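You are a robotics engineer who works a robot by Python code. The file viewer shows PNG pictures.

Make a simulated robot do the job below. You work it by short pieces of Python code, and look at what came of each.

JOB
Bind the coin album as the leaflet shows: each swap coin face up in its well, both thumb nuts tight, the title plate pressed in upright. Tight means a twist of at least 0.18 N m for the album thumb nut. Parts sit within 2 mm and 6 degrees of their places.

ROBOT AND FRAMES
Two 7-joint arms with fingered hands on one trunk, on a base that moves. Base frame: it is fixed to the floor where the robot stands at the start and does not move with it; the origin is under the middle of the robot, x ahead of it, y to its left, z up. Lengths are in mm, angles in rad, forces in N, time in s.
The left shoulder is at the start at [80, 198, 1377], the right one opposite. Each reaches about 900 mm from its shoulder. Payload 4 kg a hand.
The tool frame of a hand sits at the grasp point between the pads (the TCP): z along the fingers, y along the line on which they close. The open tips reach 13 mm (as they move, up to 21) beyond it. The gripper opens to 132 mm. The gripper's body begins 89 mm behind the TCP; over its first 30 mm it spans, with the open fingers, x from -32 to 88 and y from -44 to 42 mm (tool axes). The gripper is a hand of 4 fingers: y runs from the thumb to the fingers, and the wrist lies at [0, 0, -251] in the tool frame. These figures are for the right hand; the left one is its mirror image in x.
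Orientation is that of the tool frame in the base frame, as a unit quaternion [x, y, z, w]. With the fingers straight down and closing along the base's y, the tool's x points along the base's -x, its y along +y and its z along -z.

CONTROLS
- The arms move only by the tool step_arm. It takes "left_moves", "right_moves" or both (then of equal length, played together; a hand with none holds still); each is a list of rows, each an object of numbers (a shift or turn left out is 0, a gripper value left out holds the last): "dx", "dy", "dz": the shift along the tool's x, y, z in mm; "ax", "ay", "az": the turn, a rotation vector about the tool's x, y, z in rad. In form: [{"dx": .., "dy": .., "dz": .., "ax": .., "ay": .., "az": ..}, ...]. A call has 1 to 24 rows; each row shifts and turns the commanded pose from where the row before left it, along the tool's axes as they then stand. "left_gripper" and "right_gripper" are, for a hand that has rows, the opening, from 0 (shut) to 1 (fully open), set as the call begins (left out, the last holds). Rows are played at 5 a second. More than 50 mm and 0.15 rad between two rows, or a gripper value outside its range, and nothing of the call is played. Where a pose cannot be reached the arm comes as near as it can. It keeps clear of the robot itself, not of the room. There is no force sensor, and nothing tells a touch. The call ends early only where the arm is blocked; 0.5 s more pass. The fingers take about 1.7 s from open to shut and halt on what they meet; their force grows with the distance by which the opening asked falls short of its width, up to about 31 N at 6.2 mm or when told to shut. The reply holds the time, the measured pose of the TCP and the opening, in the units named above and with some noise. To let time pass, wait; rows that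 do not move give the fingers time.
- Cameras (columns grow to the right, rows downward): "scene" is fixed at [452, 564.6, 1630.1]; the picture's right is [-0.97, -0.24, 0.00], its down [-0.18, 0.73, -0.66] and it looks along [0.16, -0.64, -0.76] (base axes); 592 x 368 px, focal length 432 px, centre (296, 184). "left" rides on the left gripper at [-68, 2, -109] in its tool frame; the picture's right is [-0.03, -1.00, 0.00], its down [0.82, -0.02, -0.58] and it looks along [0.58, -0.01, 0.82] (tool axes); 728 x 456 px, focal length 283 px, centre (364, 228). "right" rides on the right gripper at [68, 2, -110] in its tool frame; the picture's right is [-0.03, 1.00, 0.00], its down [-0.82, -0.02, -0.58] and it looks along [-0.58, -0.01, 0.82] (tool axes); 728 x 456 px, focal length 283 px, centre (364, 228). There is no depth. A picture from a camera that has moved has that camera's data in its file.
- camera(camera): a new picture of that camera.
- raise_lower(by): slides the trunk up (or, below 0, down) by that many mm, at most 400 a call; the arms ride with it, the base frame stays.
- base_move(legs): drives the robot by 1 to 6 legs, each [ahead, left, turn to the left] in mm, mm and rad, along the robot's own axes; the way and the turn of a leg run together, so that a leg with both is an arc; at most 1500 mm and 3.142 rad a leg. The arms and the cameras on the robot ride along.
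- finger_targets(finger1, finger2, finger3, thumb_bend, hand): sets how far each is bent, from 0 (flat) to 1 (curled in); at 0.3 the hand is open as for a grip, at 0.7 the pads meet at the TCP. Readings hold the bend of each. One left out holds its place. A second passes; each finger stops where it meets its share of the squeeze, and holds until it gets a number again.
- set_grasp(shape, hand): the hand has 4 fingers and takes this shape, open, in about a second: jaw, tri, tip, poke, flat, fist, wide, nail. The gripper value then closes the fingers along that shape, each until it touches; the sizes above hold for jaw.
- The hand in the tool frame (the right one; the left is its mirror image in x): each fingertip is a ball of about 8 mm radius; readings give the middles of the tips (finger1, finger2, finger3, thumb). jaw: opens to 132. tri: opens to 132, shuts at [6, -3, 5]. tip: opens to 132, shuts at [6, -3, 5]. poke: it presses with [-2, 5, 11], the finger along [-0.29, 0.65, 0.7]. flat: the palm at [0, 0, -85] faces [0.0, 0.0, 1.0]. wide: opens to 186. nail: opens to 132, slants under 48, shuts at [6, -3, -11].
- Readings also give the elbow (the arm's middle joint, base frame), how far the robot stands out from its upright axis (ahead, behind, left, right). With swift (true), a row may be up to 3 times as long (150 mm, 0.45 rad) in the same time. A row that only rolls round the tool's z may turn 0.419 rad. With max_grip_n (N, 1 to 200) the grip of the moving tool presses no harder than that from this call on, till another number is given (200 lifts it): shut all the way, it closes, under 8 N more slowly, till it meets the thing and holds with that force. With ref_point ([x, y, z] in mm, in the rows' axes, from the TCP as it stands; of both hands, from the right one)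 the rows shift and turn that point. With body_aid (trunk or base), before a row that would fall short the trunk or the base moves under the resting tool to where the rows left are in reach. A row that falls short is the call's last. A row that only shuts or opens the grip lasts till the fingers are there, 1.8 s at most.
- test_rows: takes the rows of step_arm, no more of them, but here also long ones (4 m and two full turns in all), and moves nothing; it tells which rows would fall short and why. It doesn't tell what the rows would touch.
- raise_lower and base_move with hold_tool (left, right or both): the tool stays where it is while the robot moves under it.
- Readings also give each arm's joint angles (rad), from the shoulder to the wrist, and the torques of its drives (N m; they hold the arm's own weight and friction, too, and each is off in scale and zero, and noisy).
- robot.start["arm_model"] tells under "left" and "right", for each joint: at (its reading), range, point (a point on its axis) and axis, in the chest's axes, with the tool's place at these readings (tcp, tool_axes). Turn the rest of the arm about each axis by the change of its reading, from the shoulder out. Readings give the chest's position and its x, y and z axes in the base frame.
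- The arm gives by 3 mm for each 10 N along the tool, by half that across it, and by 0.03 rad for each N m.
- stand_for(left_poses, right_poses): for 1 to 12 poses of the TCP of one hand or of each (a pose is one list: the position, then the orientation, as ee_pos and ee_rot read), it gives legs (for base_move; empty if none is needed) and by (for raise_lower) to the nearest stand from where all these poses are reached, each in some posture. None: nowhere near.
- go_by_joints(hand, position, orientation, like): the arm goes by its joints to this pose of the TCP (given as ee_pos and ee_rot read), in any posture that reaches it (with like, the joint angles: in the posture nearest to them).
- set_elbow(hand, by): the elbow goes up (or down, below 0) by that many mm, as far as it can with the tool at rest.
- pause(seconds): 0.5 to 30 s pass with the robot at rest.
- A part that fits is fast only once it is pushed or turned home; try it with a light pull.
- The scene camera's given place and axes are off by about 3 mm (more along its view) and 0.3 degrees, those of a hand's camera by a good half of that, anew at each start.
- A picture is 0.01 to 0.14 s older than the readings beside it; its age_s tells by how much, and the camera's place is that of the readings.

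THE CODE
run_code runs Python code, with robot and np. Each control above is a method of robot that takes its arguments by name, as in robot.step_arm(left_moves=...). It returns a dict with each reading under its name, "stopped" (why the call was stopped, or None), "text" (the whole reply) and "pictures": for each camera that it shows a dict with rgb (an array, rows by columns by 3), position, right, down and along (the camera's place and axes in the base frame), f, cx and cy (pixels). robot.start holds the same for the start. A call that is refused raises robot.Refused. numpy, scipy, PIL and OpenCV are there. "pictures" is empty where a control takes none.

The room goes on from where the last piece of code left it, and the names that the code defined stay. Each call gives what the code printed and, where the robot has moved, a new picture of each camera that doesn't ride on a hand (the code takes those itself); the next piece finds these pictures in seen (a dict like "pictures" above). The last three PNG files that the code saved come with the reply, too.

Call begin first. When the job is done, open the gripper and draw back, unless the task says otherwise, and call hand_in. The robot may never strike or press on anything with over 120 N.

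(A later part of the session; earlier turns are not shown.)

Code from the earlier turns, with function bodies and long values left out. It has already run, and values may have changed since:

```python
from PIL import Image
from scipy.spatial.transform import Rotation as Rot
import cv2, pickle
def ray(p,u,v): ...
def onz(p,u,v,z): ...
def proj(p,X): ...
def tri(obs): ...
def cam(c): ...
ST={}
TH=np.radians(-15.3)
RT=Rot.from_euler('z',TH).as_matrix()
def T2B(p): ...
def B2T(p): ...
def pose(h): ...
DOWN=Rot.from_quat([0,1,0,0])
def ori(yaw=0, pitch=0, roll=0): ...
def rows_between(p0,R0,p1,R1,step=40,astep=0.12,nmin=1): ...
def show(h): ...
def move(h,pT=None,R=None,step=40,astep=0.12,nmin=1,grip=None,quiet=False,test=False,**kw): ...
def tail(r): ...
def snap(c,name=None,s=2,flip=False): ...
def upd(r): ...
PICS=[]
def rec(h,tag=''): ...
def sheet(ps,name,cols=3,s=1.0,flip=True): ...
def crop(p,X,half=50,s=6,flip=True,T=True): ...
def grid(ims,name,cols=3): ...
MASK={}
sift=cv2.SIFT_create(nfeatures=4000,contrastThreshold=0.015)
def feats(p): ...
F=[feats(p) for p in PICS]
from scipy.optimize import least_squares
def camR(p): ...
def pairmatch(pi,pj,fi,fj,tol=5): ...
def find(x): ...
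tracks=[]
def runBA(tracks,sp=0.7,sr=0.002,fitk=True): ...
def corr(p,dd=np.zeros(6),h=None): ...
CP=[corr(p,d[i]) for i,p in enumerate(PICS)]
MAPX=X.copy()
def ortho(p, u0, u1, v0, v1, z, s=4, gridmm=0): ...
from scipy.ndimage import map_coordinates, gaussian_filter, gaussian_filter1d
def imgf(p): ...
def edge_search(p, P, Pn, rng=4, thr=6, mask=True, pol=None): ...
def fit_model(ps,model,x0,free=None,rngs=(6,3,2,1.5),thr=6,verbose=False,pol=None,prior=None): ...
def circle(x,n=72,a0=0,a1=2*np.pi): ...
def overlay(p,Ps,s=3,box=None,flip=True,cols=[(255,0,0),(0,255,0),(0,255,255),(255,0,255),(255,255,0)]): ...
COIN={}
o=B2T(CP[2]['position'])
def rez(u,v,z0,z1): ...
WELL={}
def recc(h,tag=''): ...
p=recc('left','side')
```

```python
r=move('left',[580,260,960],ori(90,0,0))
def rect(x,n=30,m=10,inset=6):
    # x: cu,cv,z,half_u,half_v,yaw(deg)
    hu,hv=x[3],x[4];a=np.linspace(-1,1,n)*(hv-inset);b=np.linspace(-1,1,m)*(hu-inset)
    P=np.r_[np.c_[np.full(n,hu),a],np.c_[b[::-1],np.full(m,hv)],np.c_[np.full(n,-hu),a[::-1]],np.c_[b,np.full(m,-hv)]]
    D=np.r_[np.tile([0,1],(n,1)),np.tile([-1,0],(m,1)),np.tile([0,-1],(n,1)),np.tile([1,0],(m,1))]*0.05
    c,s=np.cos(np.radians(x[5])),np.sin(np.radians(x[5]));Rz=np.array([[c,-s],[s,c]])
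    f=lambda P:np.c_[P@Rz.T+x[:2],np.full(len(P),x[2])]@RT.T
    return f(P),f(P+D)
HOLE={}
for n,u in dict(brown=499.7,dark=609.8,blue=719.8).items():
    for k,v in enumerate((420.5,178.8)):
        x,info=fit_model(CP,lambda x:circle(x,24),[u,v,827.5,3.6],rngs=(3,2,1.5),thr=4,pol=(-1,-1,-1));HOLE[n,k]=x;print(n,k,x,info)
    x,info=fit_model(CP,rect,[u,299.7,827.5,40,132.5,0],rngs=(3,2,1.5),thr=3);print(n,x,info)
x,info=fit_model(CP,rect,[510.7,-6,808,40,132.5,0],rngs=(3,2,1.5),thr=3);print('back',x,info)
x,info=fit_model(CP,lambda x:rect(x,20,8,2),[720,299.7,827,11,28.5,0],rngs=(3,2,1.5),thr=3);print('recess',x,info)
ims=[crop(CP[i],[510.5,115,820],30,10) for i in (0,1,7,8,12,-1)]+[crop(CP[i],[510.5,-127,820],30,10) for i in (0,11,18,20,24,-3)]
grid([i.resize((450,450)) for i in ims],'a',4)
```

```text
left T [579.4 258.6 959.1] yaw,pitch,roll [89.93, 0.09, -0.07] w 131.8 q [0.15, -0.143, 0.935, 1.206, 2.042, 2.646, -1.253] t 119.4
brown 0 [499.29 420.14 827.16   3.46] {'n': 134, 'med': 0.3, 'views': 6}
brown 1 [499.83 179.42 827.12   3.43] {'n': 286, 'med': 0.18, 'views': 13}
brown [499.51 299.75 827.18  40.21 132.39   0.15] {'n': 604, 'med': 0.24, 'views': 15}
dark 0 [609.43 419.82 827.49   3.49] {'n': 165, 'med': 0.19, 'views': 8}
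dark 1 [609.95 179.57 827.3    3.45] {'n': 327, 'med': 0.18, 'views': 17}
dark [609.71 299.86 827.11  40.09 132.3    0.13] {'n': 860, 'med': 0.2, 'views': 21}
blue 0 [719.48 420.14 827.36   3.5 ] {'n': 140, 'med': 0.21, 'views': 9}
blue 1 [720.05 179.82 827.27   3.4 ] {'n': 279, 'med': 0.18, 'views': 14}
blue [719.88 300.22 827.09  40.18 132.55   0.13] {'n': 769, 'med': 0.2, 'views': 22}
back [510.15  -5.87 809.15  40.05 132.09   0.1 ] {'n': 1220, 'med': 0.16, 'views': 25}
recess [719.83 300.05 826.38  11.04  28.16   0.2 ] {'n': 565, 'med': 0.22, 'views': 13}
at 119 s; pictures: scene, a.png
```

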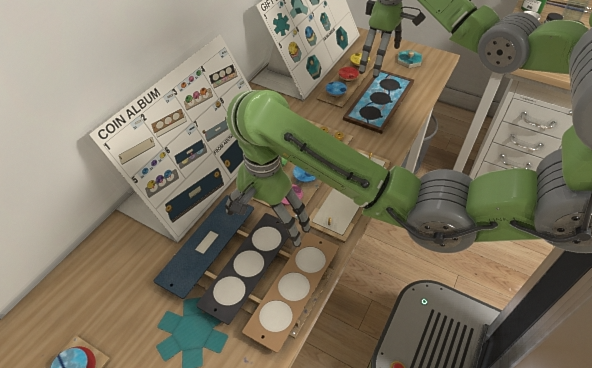

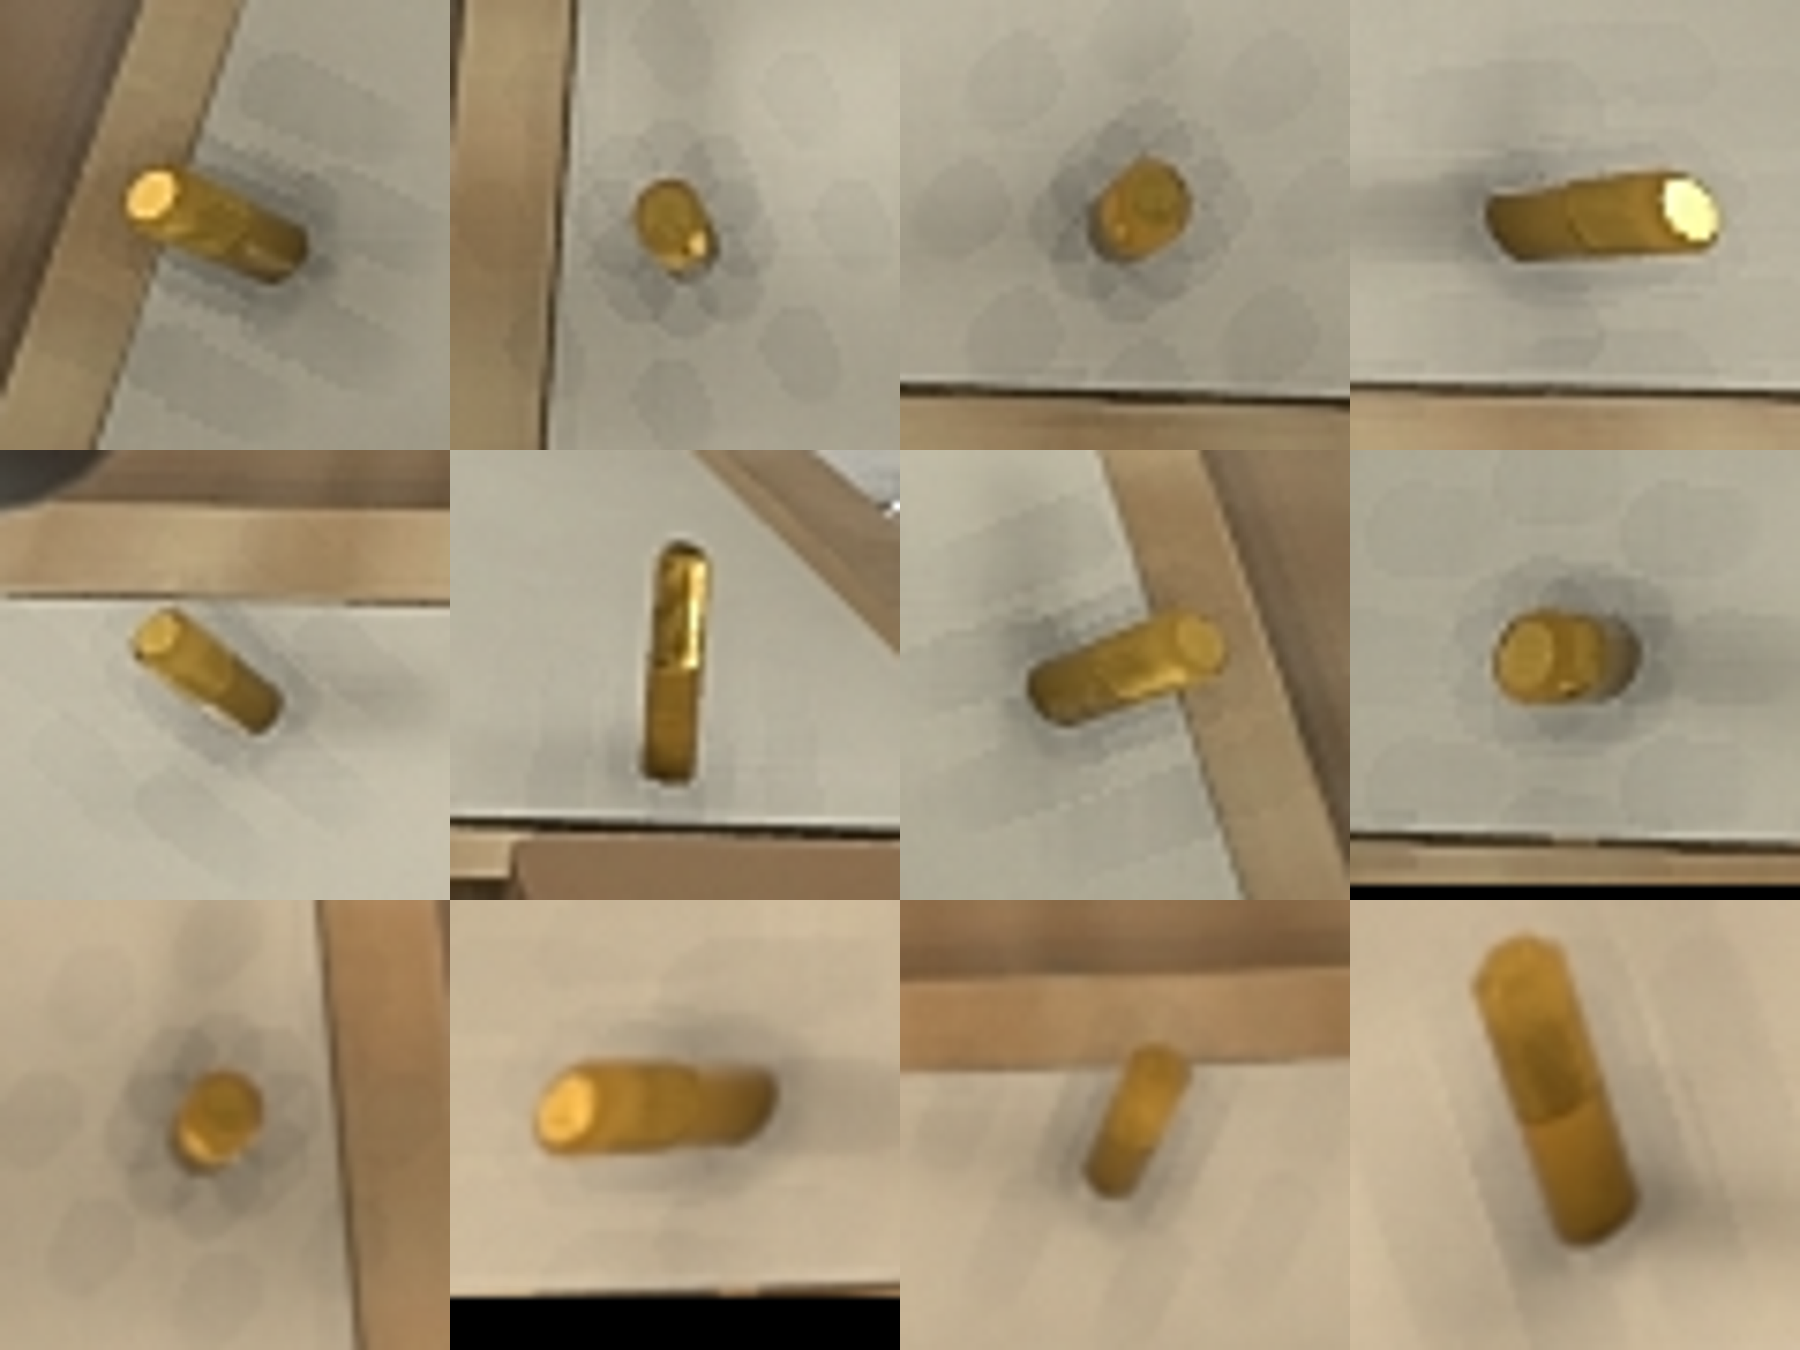

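```python
def uncrop(p,X,half,size,x,y):
    uv=proj(p,T2B(X))[0];u,v=int(round(uv[0])),int(round(uv[1]));s=size/(2*half)
    return (p,u+half-x/s,v+half-y/s)
iL=len(CP)-1;iR=len(CP)-3
X1,res=tri([uncrop(CP[i],[510.5,115,820],30,450,x,y) for i,x,y in ((0,152,194),(8,339,207),(12,158,182),(iL,233,98))]);print(B2T(X1),res)
X2,res=tri([uncrop(CP[i],[510.5,-127,820],30,450,x,y) for i,x,y in ((0,298,195),(11,178,205),(20,117,210),(iR,172,70))]);print(B2T(X2),res)
r=move('right',[560,-140,960],ori(90,0,0),astep=0.14)
r=move('right',[560,-40,915],ori(90,0,0))
r=move('left',[560,90,905],ori(90,0,-35))
ims=[]
def tips(h): return np.array(ST[h+'_fingertips'])
def setg(h,w,**kw):
    return upd(robot.step_arm(**{h+'_moves':[dict(dx=0)],h+'_gripper':float(np.clip(w/132,0,1))},**kw))
for shape,w in (('jaw',132),('jaw',80),('jaw',55),('tip',64),('tip',25),('tri',25),('nail',64),('nail',44),('nail',22)):
    if ST['right_shape']!=shape: upd(robot.set_grasp(shape=shape,hand='right'))
    setg('right',w);print(shape,w,ST['right_gripper_width'],ST['right_fingertips'],ST['right_bend'])
    p=corr(cam('left'),h='left');ims.append(crop(p,[560,-40,935],100,3))
grid(ims,'a')
```

```text
[510.16 114.51 834.99] [array([-0.3, -0.2]), array([ 0.9, -0.7]), array([-0.4, -0.3]), array([-0.9,  0.7])]
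[ 510.09 -126.1   834.93] [array([-0.1, -0.4]), array([ 0.2, -0.4]), array([-0.1, -0.1]), array([-0.7,  0.5])]
right T [ 563.8 -139.2  960.7] yaw,pitch,roll [89.93, 0.41, -0.6] w 132.1 q [-0.15, -0.403, 1.358, 0.899, 2.258, 2.346, -0.724] t 122.1
right T [558.4 -40.9 916.2] yaw,pitch,roll [90.02, -0.11, 0.23] w 132.1 q [-0.382, -0.244, 1.124, 0.899, 2.351, 2.224, -0.408] t 123.2
left T [556.2  89.6 905.1] yaw,pitch,roll [90.07, 0.01, -34.52] w 131.8 q [0.087, -0.035, 0.389, 1.541, 2.859, 2.412, -0.799] t 125.7
jaw 132 132.1 [[17.8, 74.5, 4.2], [-18.2, 74.4, 4.9], [-18.0, -73.9, 4.5], [18.3, -73.4, 5.5]] [0.3, 0.3, 0.3, 0.3]
jaw 80 79.3 [[18.2, 46.3, 6.1], [-18.1, 46.4, 5.8], [-18.2, -46.9, 6.4], [18.2, -48.2, 5.1]] [0.46, 0.46, 0.46, 0.46]
jaw 55 55.2 [[18.1, 35.2, 4.1], [-18.3, 35.3, 5.1], [-18.4, -35.5, 4.4], [17.8, -36.5, 5.3]] [0.53, 0.53, 0.53, 0.53]
tip 64 62.9 [[17.9, 38.8, 4.6], [-18.7, 39.2, 4.4], [-17.6, -39.3, 4.3], [18.1, -40.0, 6.4]] [0.51, 0.51, 0.51, 0.51]
tip 25 22.8 [[17.8, 17.6, 5.4], [-17.6, 18.0, 4.8], [-18.0, -17.1, 4.9], [18.2, -18.0, 5.5]] [0.64, 0.64, 0.64, 0.63]
tri 25 23.7 [[17.5, 20.5, 4.7], [-17.8, 19.4, 5.7], [-18.8, -19.7, 4.9], [18.0, -19.6, 5.6]] [0.63, 0.63, 0.63, 0.63]
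nail 64 63.8 [[17.3, 39.2, 0.1], [-17.6, 39.7, 0.0], [-18.3, -38.1, -0.5], [17.7, -40.3, -0.5]] [0.52, 0.52, 0.52, 0.42]
nail 44 38.0 [[18.1, 24.2, -12.5], [-18.0, 24.5, -13.4], [-18.2, -23.7, -13.0], [17.8, -28.3, -12.1]] [0.66, 0.66, 0.66, 0.46]
nail 22 21.0 [[17.9, 19.5, -11.1], [-18.2, 19.2, -10.6], [-17.8, -18.4, -11.4], [18.8, -18.6, -11.3]] [0.69, 0.69, 0.69, 0.53]
at 143 s; pictures: scene, a.png
```

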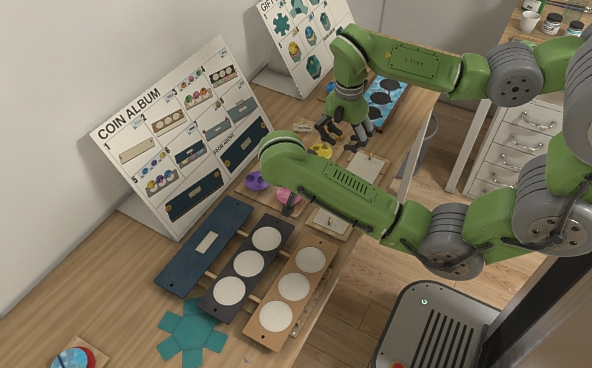

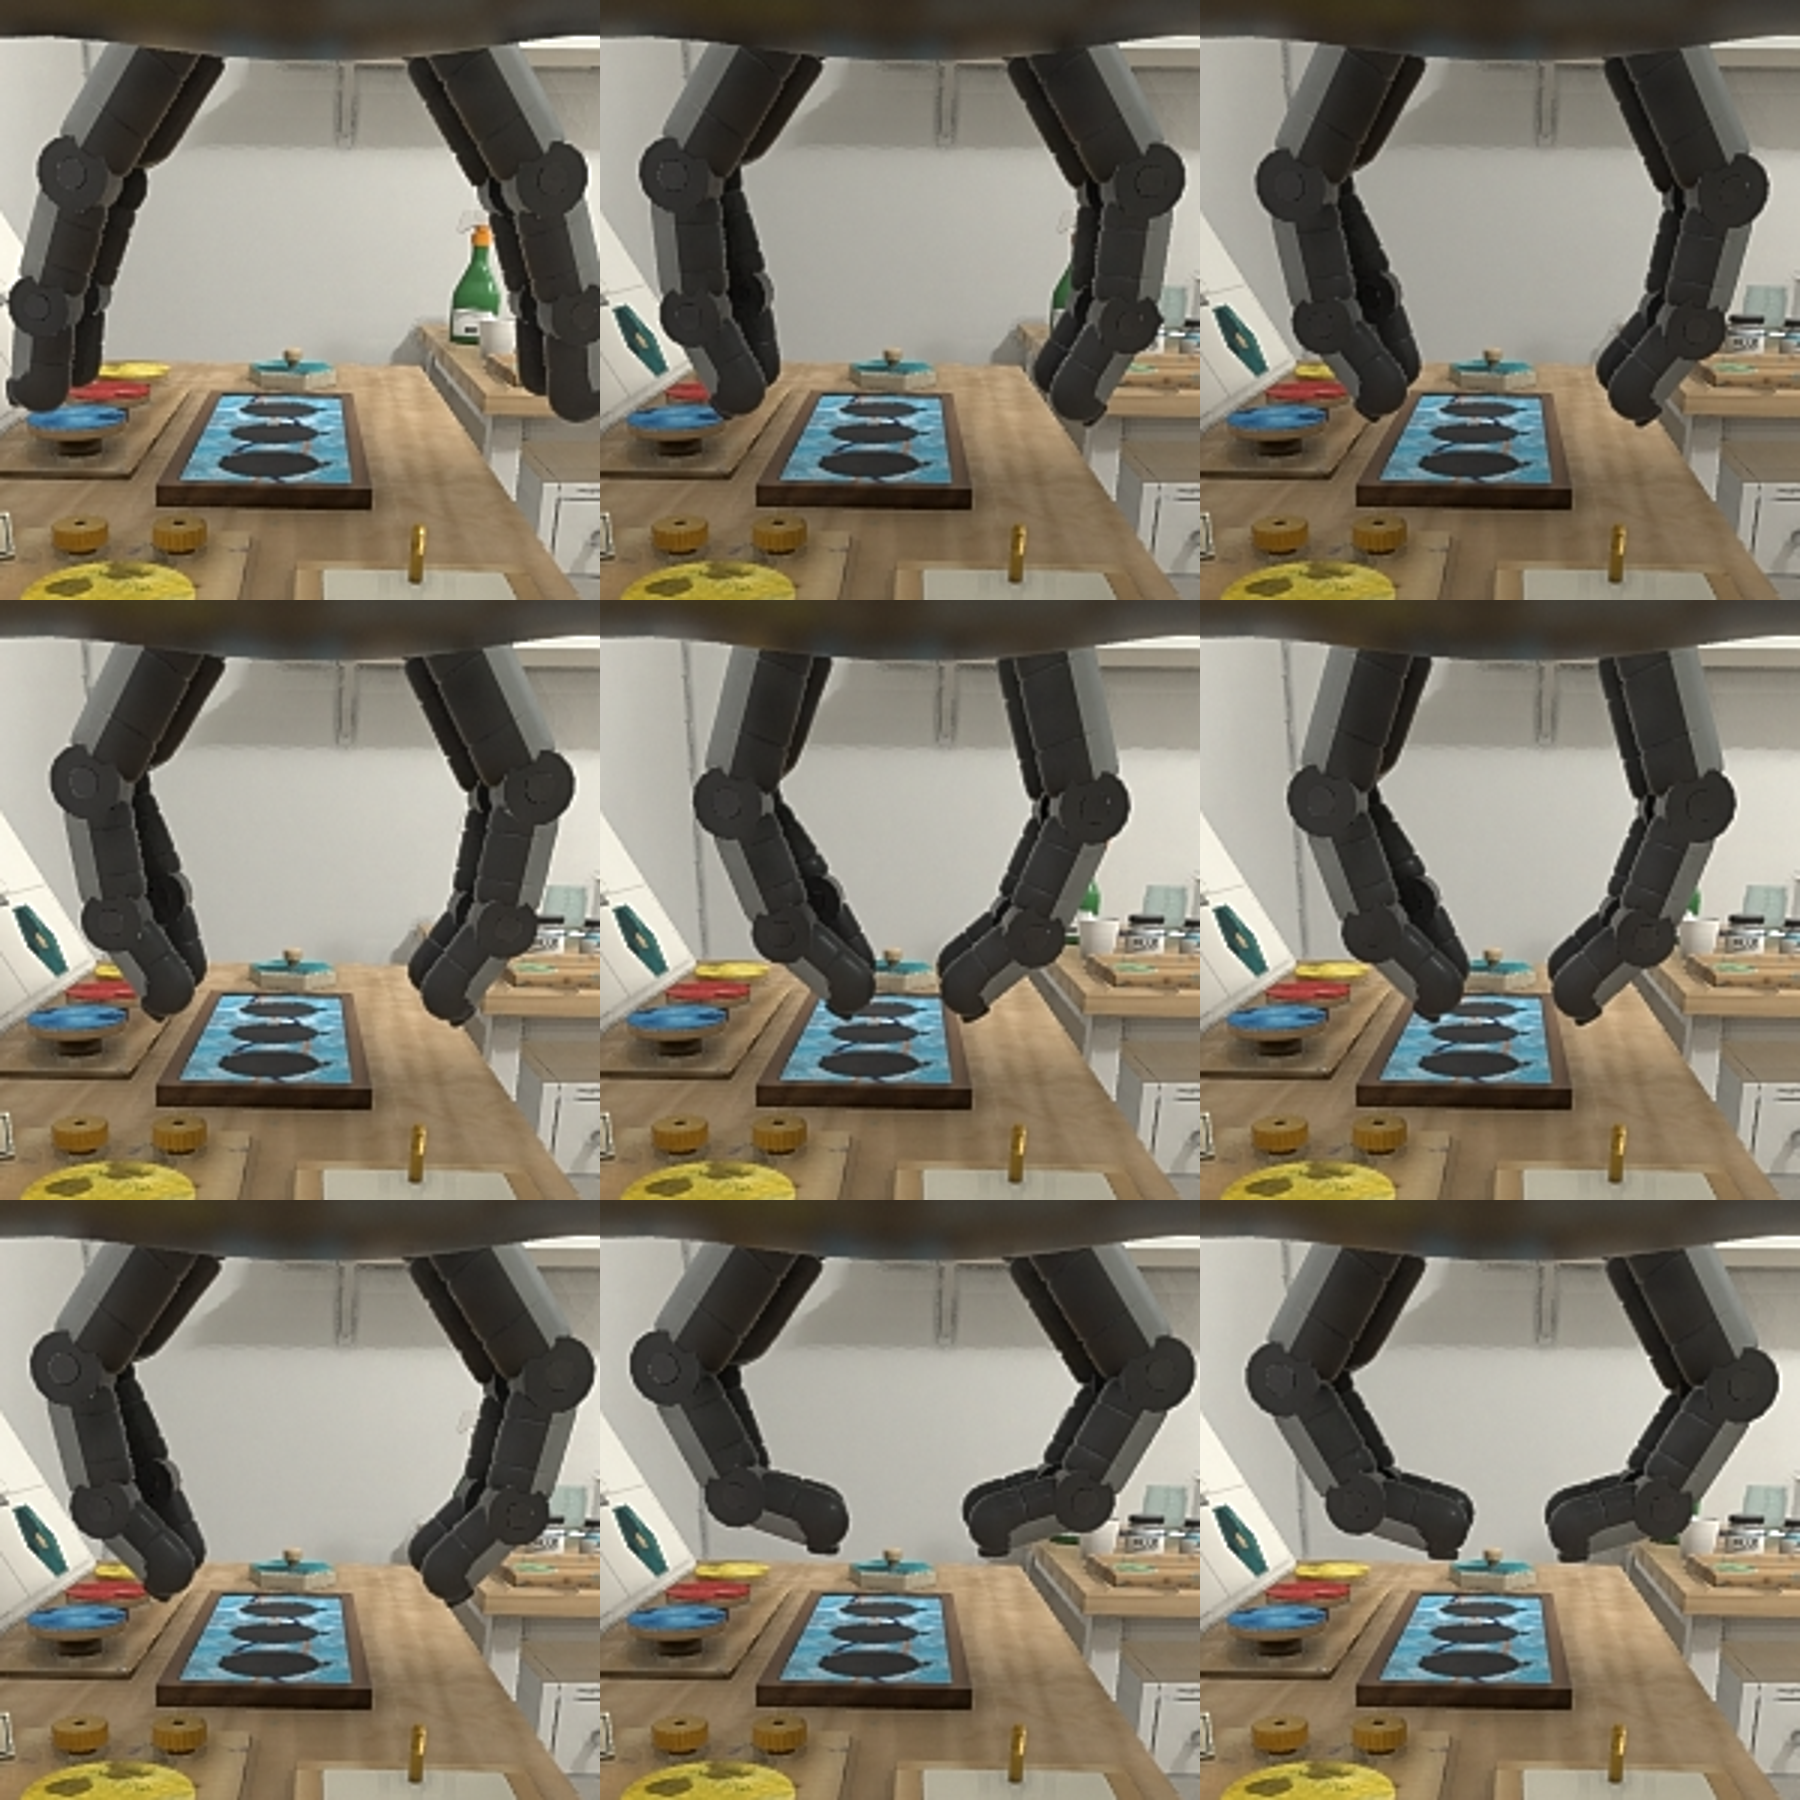

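```python
POST={'L':np.array([510.1,114.5,835.0]),'R':np.array([510.2,-126.1,835.0])}
upd(robot.set_grasp(shape='jaw',hand='right'))
r=move('right',[560,-250,960],ori(90,0,0))
r=move('left',[560,200,950],ori(90,0,0))
# map with descriptors
from scipy.spatial import cKDTree
MD=[];MI=[]
trees=[cKDTree(f[0]) for f in F]
for k,(_,t) in enumerate(tracks):
    for i,uv in t:
        for j in trees[i].query_ball_point(uv,0.02): MD.append(F[i][1][j]);MI.append(k)
MD=np.array(MD);MI=np.array(MI)
MAPOK=np.ones(len(MAPX),bool)
def localize(q,sp=0.6,sr=1.0,verbose=True,mask=None):
    p=q['raw'];g_=cv2.cvtColor(p['rgb'],cv2.COLOR_RGB2GRAY)
    k,dsc=sift.detectAndCompute(g_,mask);uv=np.array([x.pt for x in k])+0.25
    q0=corr(p);pr=proj(q0,MAPX);vis=((MAPX-q0['position'])@q0['along']>30)&MAPOK
    tree=cKDTree(uv);A=[];B=[]
    for m in np.where(vis)[0]:
        c=tree.query_ball_point(pr[m],5)
        if not c: continue
        D=np.linalg.norm(dsc[c][:,None]-MD[MI==m][None],axis=2).min(1)
        if D.min()<230: A.append(m);B.append(c[D.argmin()])
    if len(A)<8:
        if verbose: print('loc: few',len(A))
        return q0
    def fun(dd): return np.r_[(proj(corr(p,dd),MAPX[A])-uv[B]).ravel()/0.4,dd[:3]/sp,dd[3:]/sr]
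    dd=np.zeros(6)
    for sc_ in (8,4,2,1.5,1.5):
        e=np.linalg.norm(fun(dd)[:-6].reshape(-1,2),axis=1);w=np.r_[np.repeat(1/np.sqrt(1+(e/sc_)**2),2),np.ones(6)]
        dd=least_squares(lambda x:fun(x)*w,dd).x
    e=np.linalg.norm(fun(dd)[:-6].reshape(-1,2),axis=1)*0.4
    if verbose: print('loc',p['h'],len(A),'inl',(e<0.7).sum(),'med',round(np.median(e),2),'dT',B2T(dd[:3]),dd[3:])
    return corr(p,dd)
for i in (-3,-2,-1): CP[i]=localize(CP[i])
def perr(h,pT,R):
    p,R0=pose(h);return B2T(p)-np.array(pT),B2T((R0*R.inv()).as_rotvec())*1000
def rel(h,dT=(0,0,0),rT=(0,0,0),n=1,**kw):
    # shift (mm) and turn (rad) in table axes, from the commanded pose
    p,R=pose(h);rows=rows_between(p,R,p+T2B(dT),Rot.from_rotvec(T2B(rT))*R,45,0.14,n)
    return upd(robot.step_arm(**{h+'_moves':rows},**kw))
def settle(h,pT,R,tol=0.5,rtol=2.5,it=8,gain=0.8,verbose=False,ztol=None):
    for i in range(it):
        e,a=perr(h,pT,R)
        if verbose: print(i,e,a)
        if np.linalg.norm(e[:2])<tol and abs(e[2])<(ztol or tol*1.5) and np.abs(a).max()<rtol: break
        rel(h,-e*gain,-a*gain/1000)
    e,a=perr(h,pT,R);print('settle',h,i,'err',e,a);return e,a
r=move('left',[540,300,930],ori(180,0,0),astep=0.14)
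r=move('left',[499.5,299.8,870],ori(270,0,0),astep=0.14)
setg('left',94);print(tips('left'))
settle('left',[499.5,299.8,860],ori(270.15),verbose=True);
def look(h,tag='',loc=True):
    q=recc(h,tag)
    if loc: q=localize(q);CP[-1]=q
    return q
q=look('left');Image.fromarray(q['rgb']).rotate(180).resize((1456,912),Image.LANCZOS).save('a.png')
```

```text
right T [ 560.4 -250.1  958.1] yaw,pitch,roll [90.02, -0.11, 0.23] w 131.9 q [0.136, -0.449, 1.497, 0.819, 2.251, 2.381, -1.03] t 145.9
left T [564.  201.6 952.6] yaw,pitch,roll [89.52, 0.13, -0.39] w 131.8 q [0.014, -0.176, 0.831, 1.365, 1.99, 2.712, -1.18] t 147.6
loc right 50 inl 33 med 0.52 dT [ 0.67  0.44 -0.52] [-0.04  0.2  -0.41]
loc: few 3
loc left 8 inl 4 med 0.84 dT [-0.06 -0.37  1.01] [-0.74 -0.41 -0.29]
left T [539.6 299.1 927.6] yaw,pitch,roll [-179.87, -0.34, -0.05] w 131.8 q [0.267, -0.082, 0.536, 1.555, 1.995, 2.695, 0.161] t 150.3
left T [498.4 301.1 871.2] yaw,pitch,roll [-89.9, 0.3, 0.2] w 131.8 q [0.3, -0.033, 0.117, 1.845, 2.166, 2.487, 1.868] t 153.1
[[-18.   54.9   5.1]
 [ 18.2  55.8   5. ]
 [ 18.4 -55.1   5.4]
 [-17.9 -54.6   5.5]]
0 [-0.89  1.34 11.2 ] [ 3.56 -5.22 -2.18]
1 [ 1.41 -0.62  1.7 ] [ 4.77 -3.63 -2.18]
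2 [-0.76  0.86  1.  ] [-2.35  6.82  6.23]
3 [ 0.16 -1.38 -0.3 ] [ 0.38 -2.8  -2.18]
4 [-0.55  1.23 -0.8 ] [ 3.18 -2.42 -2.18]
5 [ 0.9  -0.66 -0.2 ] [ 3.18 -2.42 -2.18]
6 [-1.26  0.41 -0.8 ] [-6.36  4.84 -2.18]
7 [ 0.41 -0.38  1.1 ] [1.21 1.59 3.43]
settle left 7 err [0.59 1.23 1.4 ] [-1.97  4.01  3.43]
loc: few 1
at 160 s; pictures: scene, a.png
```

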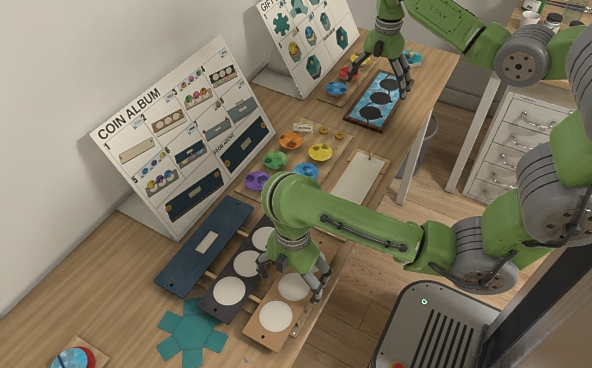

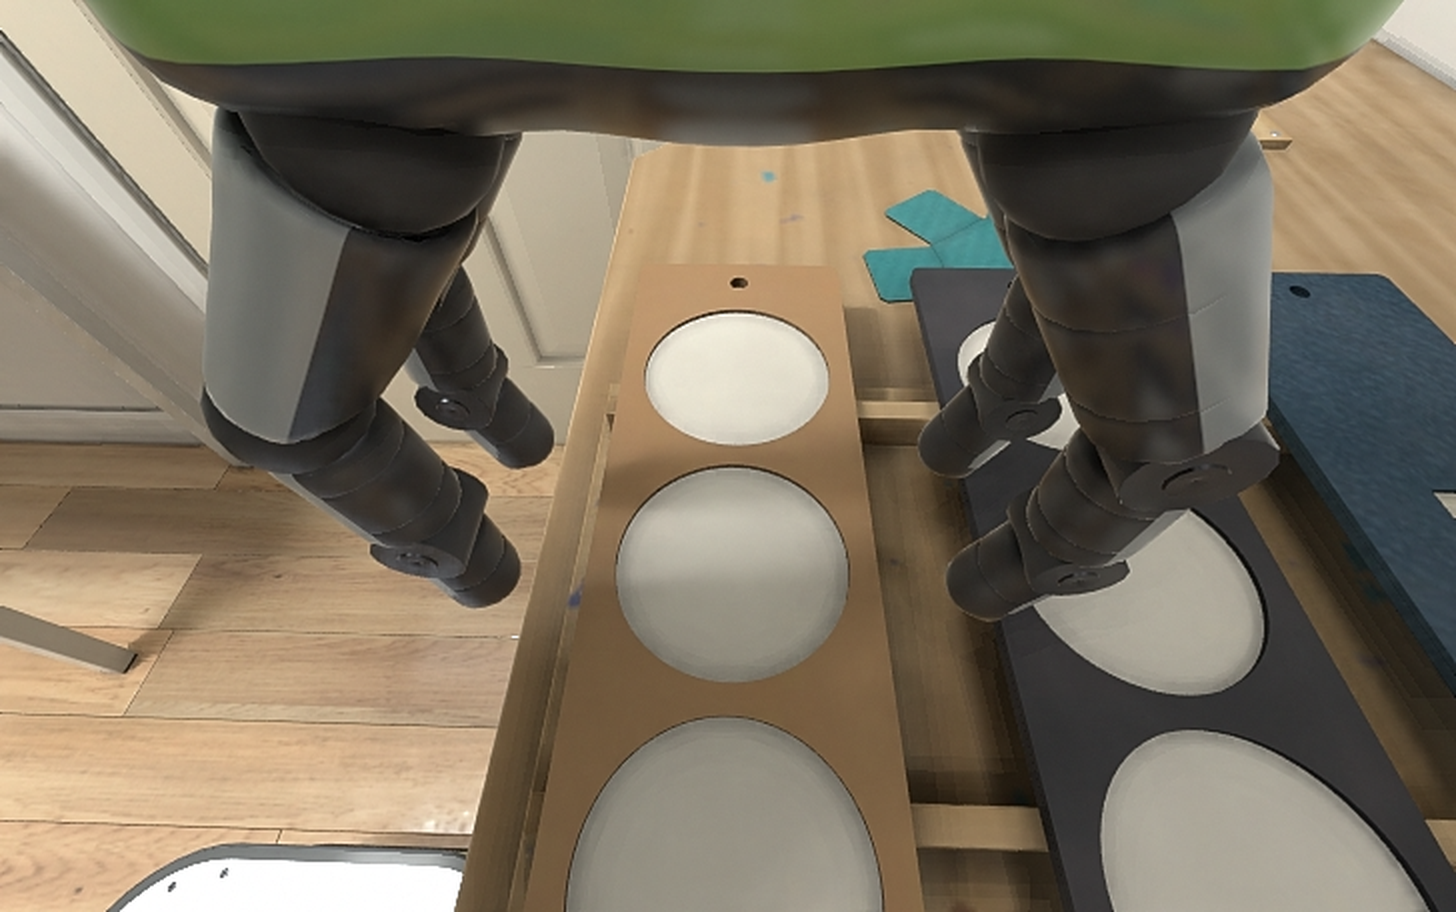

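```python
def toolframe(q):
    # tool pose consistent with (possibly refined) camera pose
    p=q['raw'];pos,R=p['ee'];h=p['h']
    Rc=camR(p);Rt=Rc@CAMT[h][1].T;pt=p['position']-Rt@CAMT[h][0]
    dd=q['dd'];dR=Rot.from_rotvec(dd[3:]*1e-3).as_matrix()
    return p['position']+dd[:3]+dR@(pt-p['position']),dR@Rt
CAMT={}
for h in ('left','right'):
    ps=[p for p in PICS if p['h']==h]
    t=np.array([p['ee'][1].inv().apply(p['position']-p['ee'][0]) for p in ps]);Rs=Rot.from_matrix([p['ee'][1].as_matrix().T@camR(p) for p in ps])
    CAMT[h]=(t.mean(0),Rs.mean().as_matrix());print(h,t.mean(0),t.std(0),(Rs*Rs.mean().inv()).as_rotvec().std(0)*1000)
def fmask(q,grow=0):
    pt,Rt=toolframe(q);m=np.full((456,728),255,np.uint8);m[375:]=0
    for T in np.array(q['raw']['st'][q['h']+'_fingertips']):
        s=np.sign(T[1]);y=abs(T[1]);ys=[8,17,36,48,74]
        J1=np.array([T[0],s*np.interp(y,ys,[43,49.4,61.5,65.6,64]),np.interp(y,ys,[-45,-46,-50,-52,-52])])
        J2=np.array([T[0],s*np.interp(y,ys,[27,35,52.7,60,74]),np.interp(y,ys,[-8,-9,-11,-13,-15.5])]);J0=np.array([T[0],s*30,-95])
        for A,B,ra,rb in ((T,J2,9.5,12.5),(J2,J1,12.5,16),(J1,J0,16,17)):
            for t in np.linspace(0,1,8):
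                C=A+(B-A)*t;r_=ra+(rb-ra)*t+grow
                S=SPH*r_+C;W=S@Rt.T+pt
                if ((W-q['position'])@q['along']).min()<3: continue
                cv2.fillConvexPoly(m,cv2.convexHull(np.clip(proj(q,W),-3000,3000).astype(np.int32)),0)
    return m
SPH=np.random.RandomState(0).randn(120,3);SPH/=np.linalg.norm(SPH,axis=1,keepdims=True)
def cat(ms): return np.concatenate([m[0] for m in ms]),np.concatenate([m[1] for m in ms])
def loc_edges(q,M,sp=1.0,sr=3,rngs=(4,2,1.5),thr=4,verbose=True):
    p=q['raw'];dd=q['dd'].copy();mk=q.get('mask');mk=fmask(q) if mk is None else mk;imgf(q)
    for rng in rngs:
        c=corr(p,dd);c['mask']=mk;c['F_']=q['F_']
        i,uv,n=edge_search(c,M[0],M[1],rng,thr)
        if len(i)<10: break
        f=lambda d:((proj(corr(p,d),M[0][i])-uv)*n).sum(1)/0.5
        for k in range(3):
            w=1/np.sqrt(1+(f(dd)/max(1,rng/2))**2)
            dd=least_squares(lambda d:np.r_[f(d)*w,d[:3]/sp,d[3:]/sr],dd).x
    c=corr(p,dd);c['mask']=mk;c['F_']=q['F_']
    if verbose: print('loce',p['h'],len(i),'med',round(np.median(np.abs(f(dd)))*0.5,2),'dT',B2T(dd[:3]),B2T(dd[3:]))
    return c
PLATE={'brown':[499.55,299.75,827.25,40.1,132.3,0.13],'dark':[609.7,299.8,827.25,40.1,132.3,0.13],'blue':[719.8,300.05,827.25,40.1,132.3,0.13]}
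def platemodel(x,wells=True):
    x=np.array(x,float);ms=[rect(x)];c,s=np.cos(np.radians(x[5])),np.sin(np.radians(x[5]))
    for t in (-120.25,120.25): ms.append(circle([x[0]-s*t,x[1]+c*t,x[2],3.45],12))
    if wells:
        for t in (-72.1,0,72.1): ms.append(circle([x[0]-s*t,x[1]+c*t,x[2]-1.0,32],40))
    return cat(ms)
Mrack=cat([platemodel(PLATE['brown']),platemodel(PLATE['dark']),platemodel(PLATE['blue'],False)])
cum=np.zeros(3);log=[]
for d_ in [(0,0,0),(0,0,-2),(0,0,-2),(0,0,-2),(0.5,0,0),(0.5,0,0),(0.5,0,0),(0.5,0,0),(0,.5,0),(0,.5,0),(0,.5,0),(0,.5,0),(0,0,3),(0,0,-3),(-2,-2,0),(0,0,3),(0,0,-3)]:
    rel('left',d_);cum+=d_
    q=loc_edges(recc('left'),Mrack,verbose=False);PICS.pop();CP.pop()
    pt,Rt=toolframe(q);pm,Rm=toolframe(corr(q['raw']))
    log.append(np.r_[cum,B2T(pm)-cum,B2T(pt)-cum,B2T((Rot.from_matrix(Rm)*ori(270).inv()).as_rotvec())*1000,B2T((Rot.from_matrix(Rt)*ori(270).inv()).as_rotvec())*1000])
log=np.array(log);np.set_printoptions(precision=1);print(log);np.set_printoptions(precision=2);print(log.std(0))
im=q['rgb'].copy();im[q['mask']==0]//=2;q2=dict(q);q2['rgb']=im
overlay(q2,[Mrack[0]],2).save('a.png')
```

```text
left [ -68.41    1.64 -109.3 ] [1.16 1.04 0.94] [1.58 1.34 1.23]
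right [  68.15    1.59 -109.49] [0.96 0.74 1.17] [1.52 1.49 1.35]
[[  0.    0.    0.  499.5 300.  861.  500.1 301.3 861.   -1.8   2.8   6.7  -1.    2.8   5.7]
 [  0.    0.   -2.  500.9 300.7 861.2 500.1 300.9 861.3  -0.3   2.8   4.9  -0.9   2.5   5.7]
 [  0.    0.   -4.  499.8 300.8 860.2 500.1 300.5 860.7  -1.3   1.4   4.8  -0.9   2.3   5.8]
 [  0.    0.   -6.  499.6 299.9 861.1 499.7 301.  861.1  -0.5   1.4   4.7  -0.9   2.6   5.7]
 [  0.5   0.   -6.  500.4 301.3 860.  500.  301.  860.5   0.1   2.7   4.4  -0.7   2.7   5.6]
 [  1.    0.   -6.  499.9 301.3 860.  499.6 301.  860.5  -0.    2.8   4.5  -0.8   2.6   5.6]
 [  1.5   0.   -6.  499.9 298.7 859.7 500.3 300.3 860.1  -2.7   1.6   6.3  -0.8   2.5   5.7]
 [  2.    0.   -6.  499.5 300.4 859.7 499.3 300.7 860.5   0.2   4.2   3.6  -0.7   2.7   5.6]
 [  2.    0.5  -6.  499.5 299.9 859.7 499.3 300.2 860.5   0.2   4.2   3.6  -0.8   2.7   5.5]
 [  2.    1.   -6.  499.8 300.7 859.5 499.7 300.7 860.9  -2.2   1.5   5.8  -0.8   2.7   5.6]
 [  2.    1.5  -6.  499.8 300.2 859.5 499.7 300.2 860.9  -2.2   1.5   5.8  -0.7   2.5   5.6]
 [  2.    2.   -6.  498.9 301.2 860.1 499.7 301.2 860.7  -1.2   2.7   4.8  -1.2   2.8   5.7]
 [  2.    2.   -3.  499.6 300.5 861.2 499.8 300.5 861.   -0.7   2.7   5.5  -1.    2.9   5.9]
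 [  2.    2.   -6.  498.3 301.2 860.9 498.4 300.5 861.3  -0.    3.    7.2  -0.8   2.8   5.8]
 [  0.    0.   -6.  498.7 301.  861.  499.  301.  861.   -0.6   2.2   5.   -1.2   2.8   5.6]
 [  0.    0.   -3.  499.2 299.7 861.  499.2 300.2 861.   -2.1   1.7   5.3  -1.    2.8   5.9]
 [  0.    0.   -6.  499.4 300.6 860.7 499.3 300.8 861.2  -0.9   2.4   4.7  -0.6   2.6   5.6]]
[0.92 0.79 1.8  0.59 0.68 0.62 0.46 0.34 0.33 0.92 0.87 0.95 0.16 0.13 0.1 ]
at 176 s; pictures: scene, a.png
```

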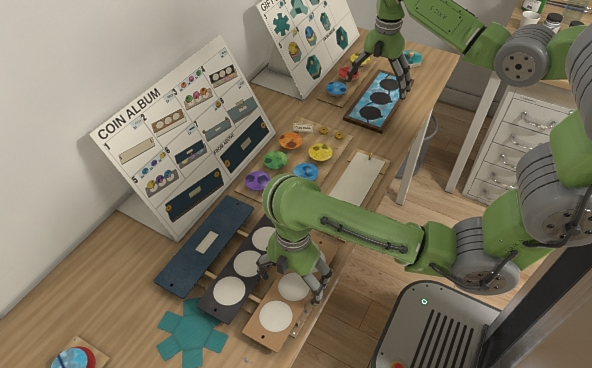

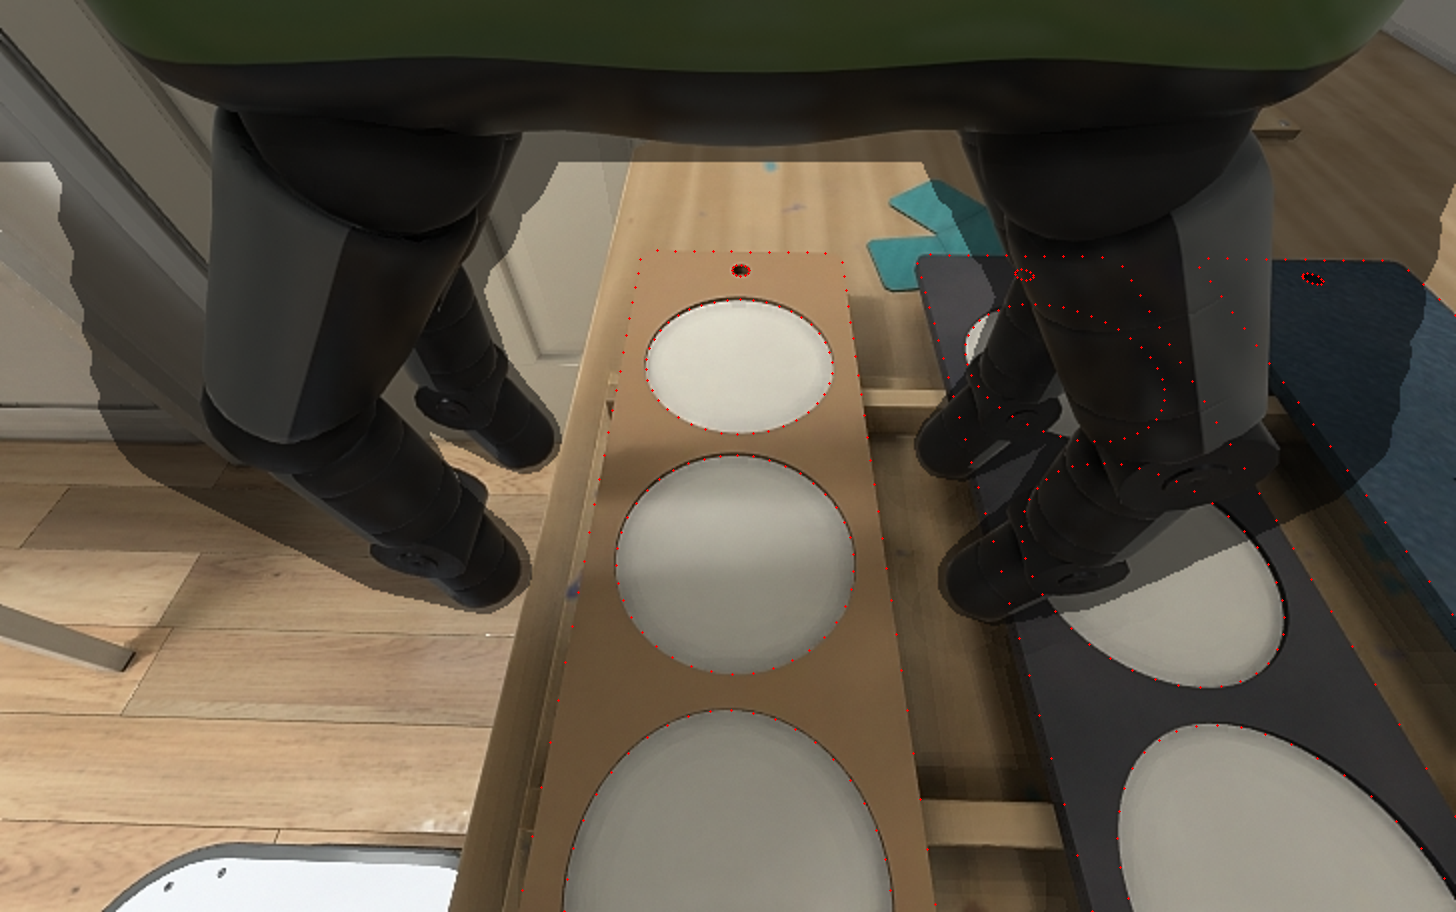

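```python
CMD={}
def anchor(h,q=None):
    if q is None: CMD[h]=pose(h)
    else:
        pt,Rt=toolframe(q);CMD[h]=(pt,Rot.from_matrix(Rt))
def eul(R):
    e=(Rot.from_euler('z',-TH)*R*DOWN.inv()).as_euler('zyx',degrees=True);return np.array([e[0],-e[1],e[2]])
def go(h,pT=None,R=None,step=40,astep=0.13,nmin=1,grip=None,quiet=True,**kw):
    p0,R0=CMD[h];p1=p0 if pT is None else T2B(pT);R1=R0 if R is None else R
    rows=rows_between(p0,R0,p1,R1,step,astep,nmin);ok=True
    for i in range(0,len(rows),24):
        a={h+'_moves':rows[i:i+24]};a.update(kw)
        if grip is not None:a[h+'_gripper']=float(np.clip(grip/132,0,1))
        r=upd(robot.step_arm(**a))
        if r['stopped'] or 'out of reach' in r['text'] or 'blocked' in r['text']: ok=False;break
    if ok: CMD[h]=(p1,R1)
    else: anchor(h);show(h);raise RuntimeError('move fell short')
    e,a=perr(h,B2T(p1),R1)
    if not quiet or np.linalg.norm(e)>3.5 or np.linalg.norm(a)>12: print('go',h,B2T(p1),eul(R1),'read err',e,a,'w',ST[h+'_gripper_width'])
    return r
def gorel(h,d,**kw): return go(h,B2T(CMD[h][0])+np.array(d,float),**kw)
def where(h): return B2T(CMD[h][0]),eul(CMD[h][1])
def view(q,name='a',s=2,Ps=[]): overlay(q,Ps,s).save(name+'.png')
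anchor('left',q);anchor('right');print(where('left'))
go('left',[499.55,299.75,840],ori(270.13),step=10)
q=loc_edges(recc('left'),Mrack);anchor('left',q);print(where('left'))
go('left',[499.55,299.75,830.3],ori(270.13),step=5,quiet=False)
q=loc_edges(recc('left'),Mrack);anchor('left',q);print(where('left'))
view(q,'a',2)
print(ST['left_joint torques'])
```

```text
(array([499.31, 300.83, 855.22]), array([-89.68,  -0.15,  -0.03]))
loce left 227 med 0.22 dT [ 0.55 -0.48  0.01] [ 0.85 -0.34 -0.03]
(array([499.54, 299.8 , 838.77]), array([-90.14,   0.13,   0.14]))
go left [499.55 299.75 830.3 ] [-89.87  -0.    -0.  ] read err [ 1.41 -1.9   0.4 ] [-4.01 -1.97  0.97] w 91.2
loce left 222 med 0.22 dT [-0.81  0.34  0.6 ] [ 0.62 -0.06  0.43]
(array([500.37, 299.74, 830.44]), array([-89.81,   0.19,  -0.13]))
[0.03, 10.45, 6.38, 8.26, 0.0, -0.01, -0.09]
at 179 s; pictures: scene, a.png
```

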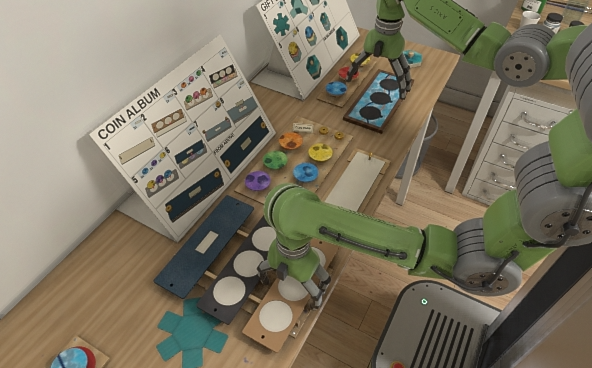

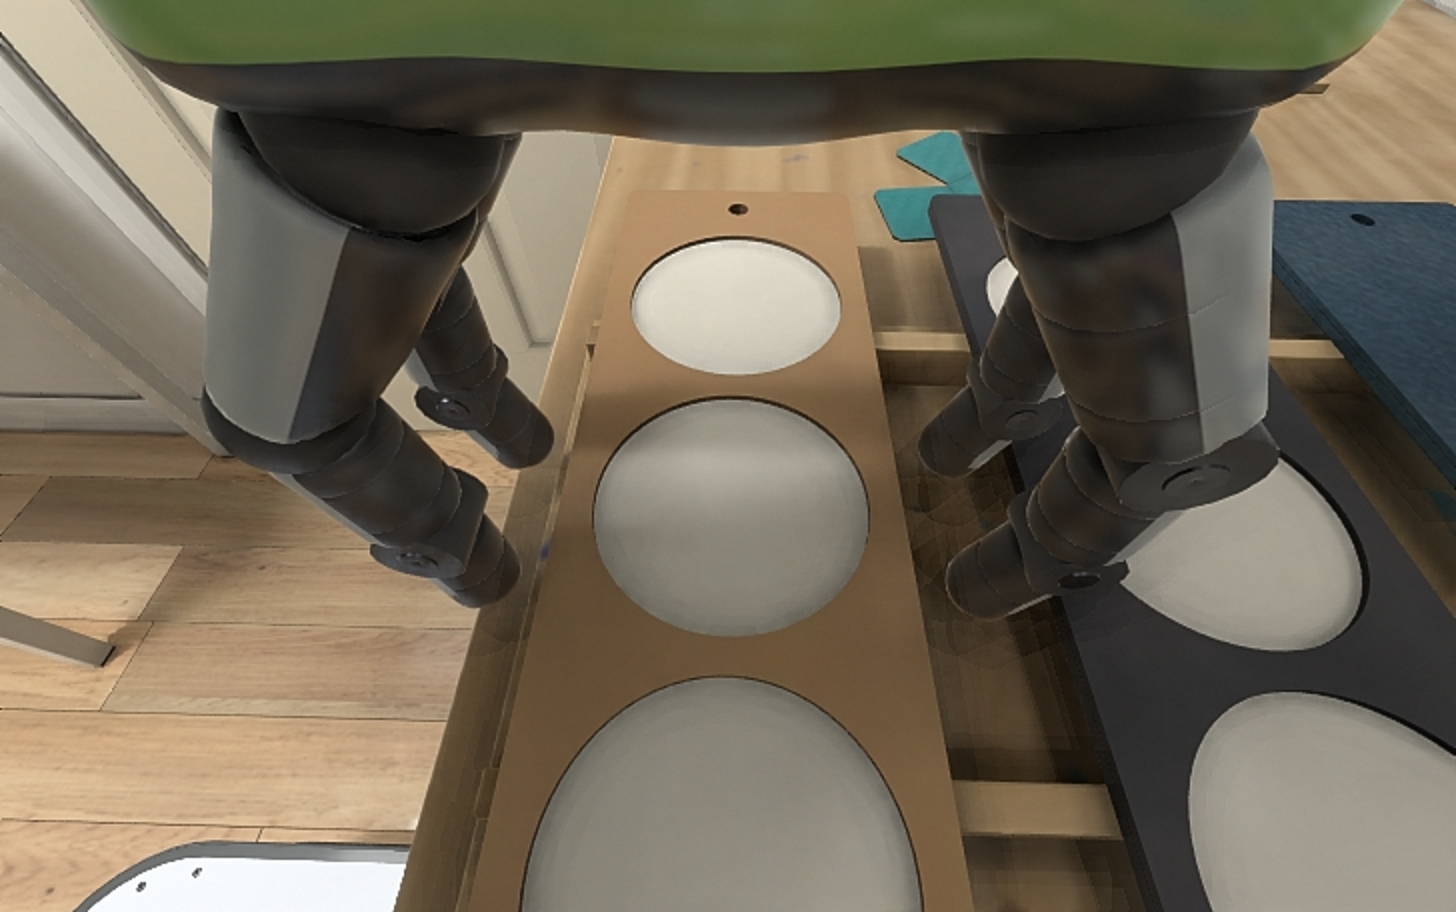

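```python
r=setg('left',0,max_grip_n=16);print(ST['left_gripper_width'],tips('left'),ST['left_bend'])
q1=recc('left')
gorel('left',[0,0,12],step=4);print(ST['left_gripper_width'],tips('left'))
q2=recc('left');q2['mask']=fmask(q2)
def partfit(q,modelf,x0,rngs=(5,3,2,1.5),thr=4,free=range(6),prior=None):
    # x: du,dv,dz (centre, table frame), rot about u,v,z (deg); modelf gives local points
    P0,Pn0=modelf
    def model(x):
        R=Rot.from_euler('xyz',x[3:6],degrees=True).as_matrix()
        return (P0@R.T+x[:3])@RT.T,(Pn0@R.T+x[:3])@RT.T
    qs=q if isinstance(q,list) else [q]
    x,info=fit_model(qs,model,x0,free=free,rngs=rngs,thr=thr,prior=prior)
    return x,info,model(x)[0]
def local(M): return M[0]@RT,M[1]@RT
PAGE=local(platemodel([0,0,0,40.1,132.3,0]));COVER=local(cat([platemodel([0,0,0,40.1,132.3,0],False),rect([0,0,-0.85,11.04,28.16,0],16,6,2)]))
q2=loc_edges(q2,cat([platemodel(PLATE['dark']),platemodel(PLATE['blue'],False)]))
x,info,P=partfit(q2,PAGE,[499.6,299.7,839,0,0,0]);print(x,info)
pt,Rt=toolframe(q2);print(B2T(pt),eul(Rot.from_matrix(Rt)))
view(q2,'a',2,[P])
```

```text
75.9 [[-19.   45.2   5.5]
 [ 18.3  45.5   4.6]
 [ 17.7 -46.4   5.2]
 [-18.3 -46.4   4.6]] [0.47, 0.47, 0.47, 0.47]
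74.4 [[-17.5  44.    4.2]
 [ 17.8  43.9   4.9]
 [ 17.7 -46.4   5.2]
 [-18.3 -46.4   4.6]]
loce left 63 med 0.19 dT [-0.36  1.11  0.06] [-0.87 -0.48  0.33]
[498.03 299.2  840.46   0.23   0.01   0.19] {'n': 161, 'med': 0.2, 'views': 1}
[498.97 299.2  843.65] [-89.78   0.2   -0.17]
at 182 s; pictures: scene, a.png
```

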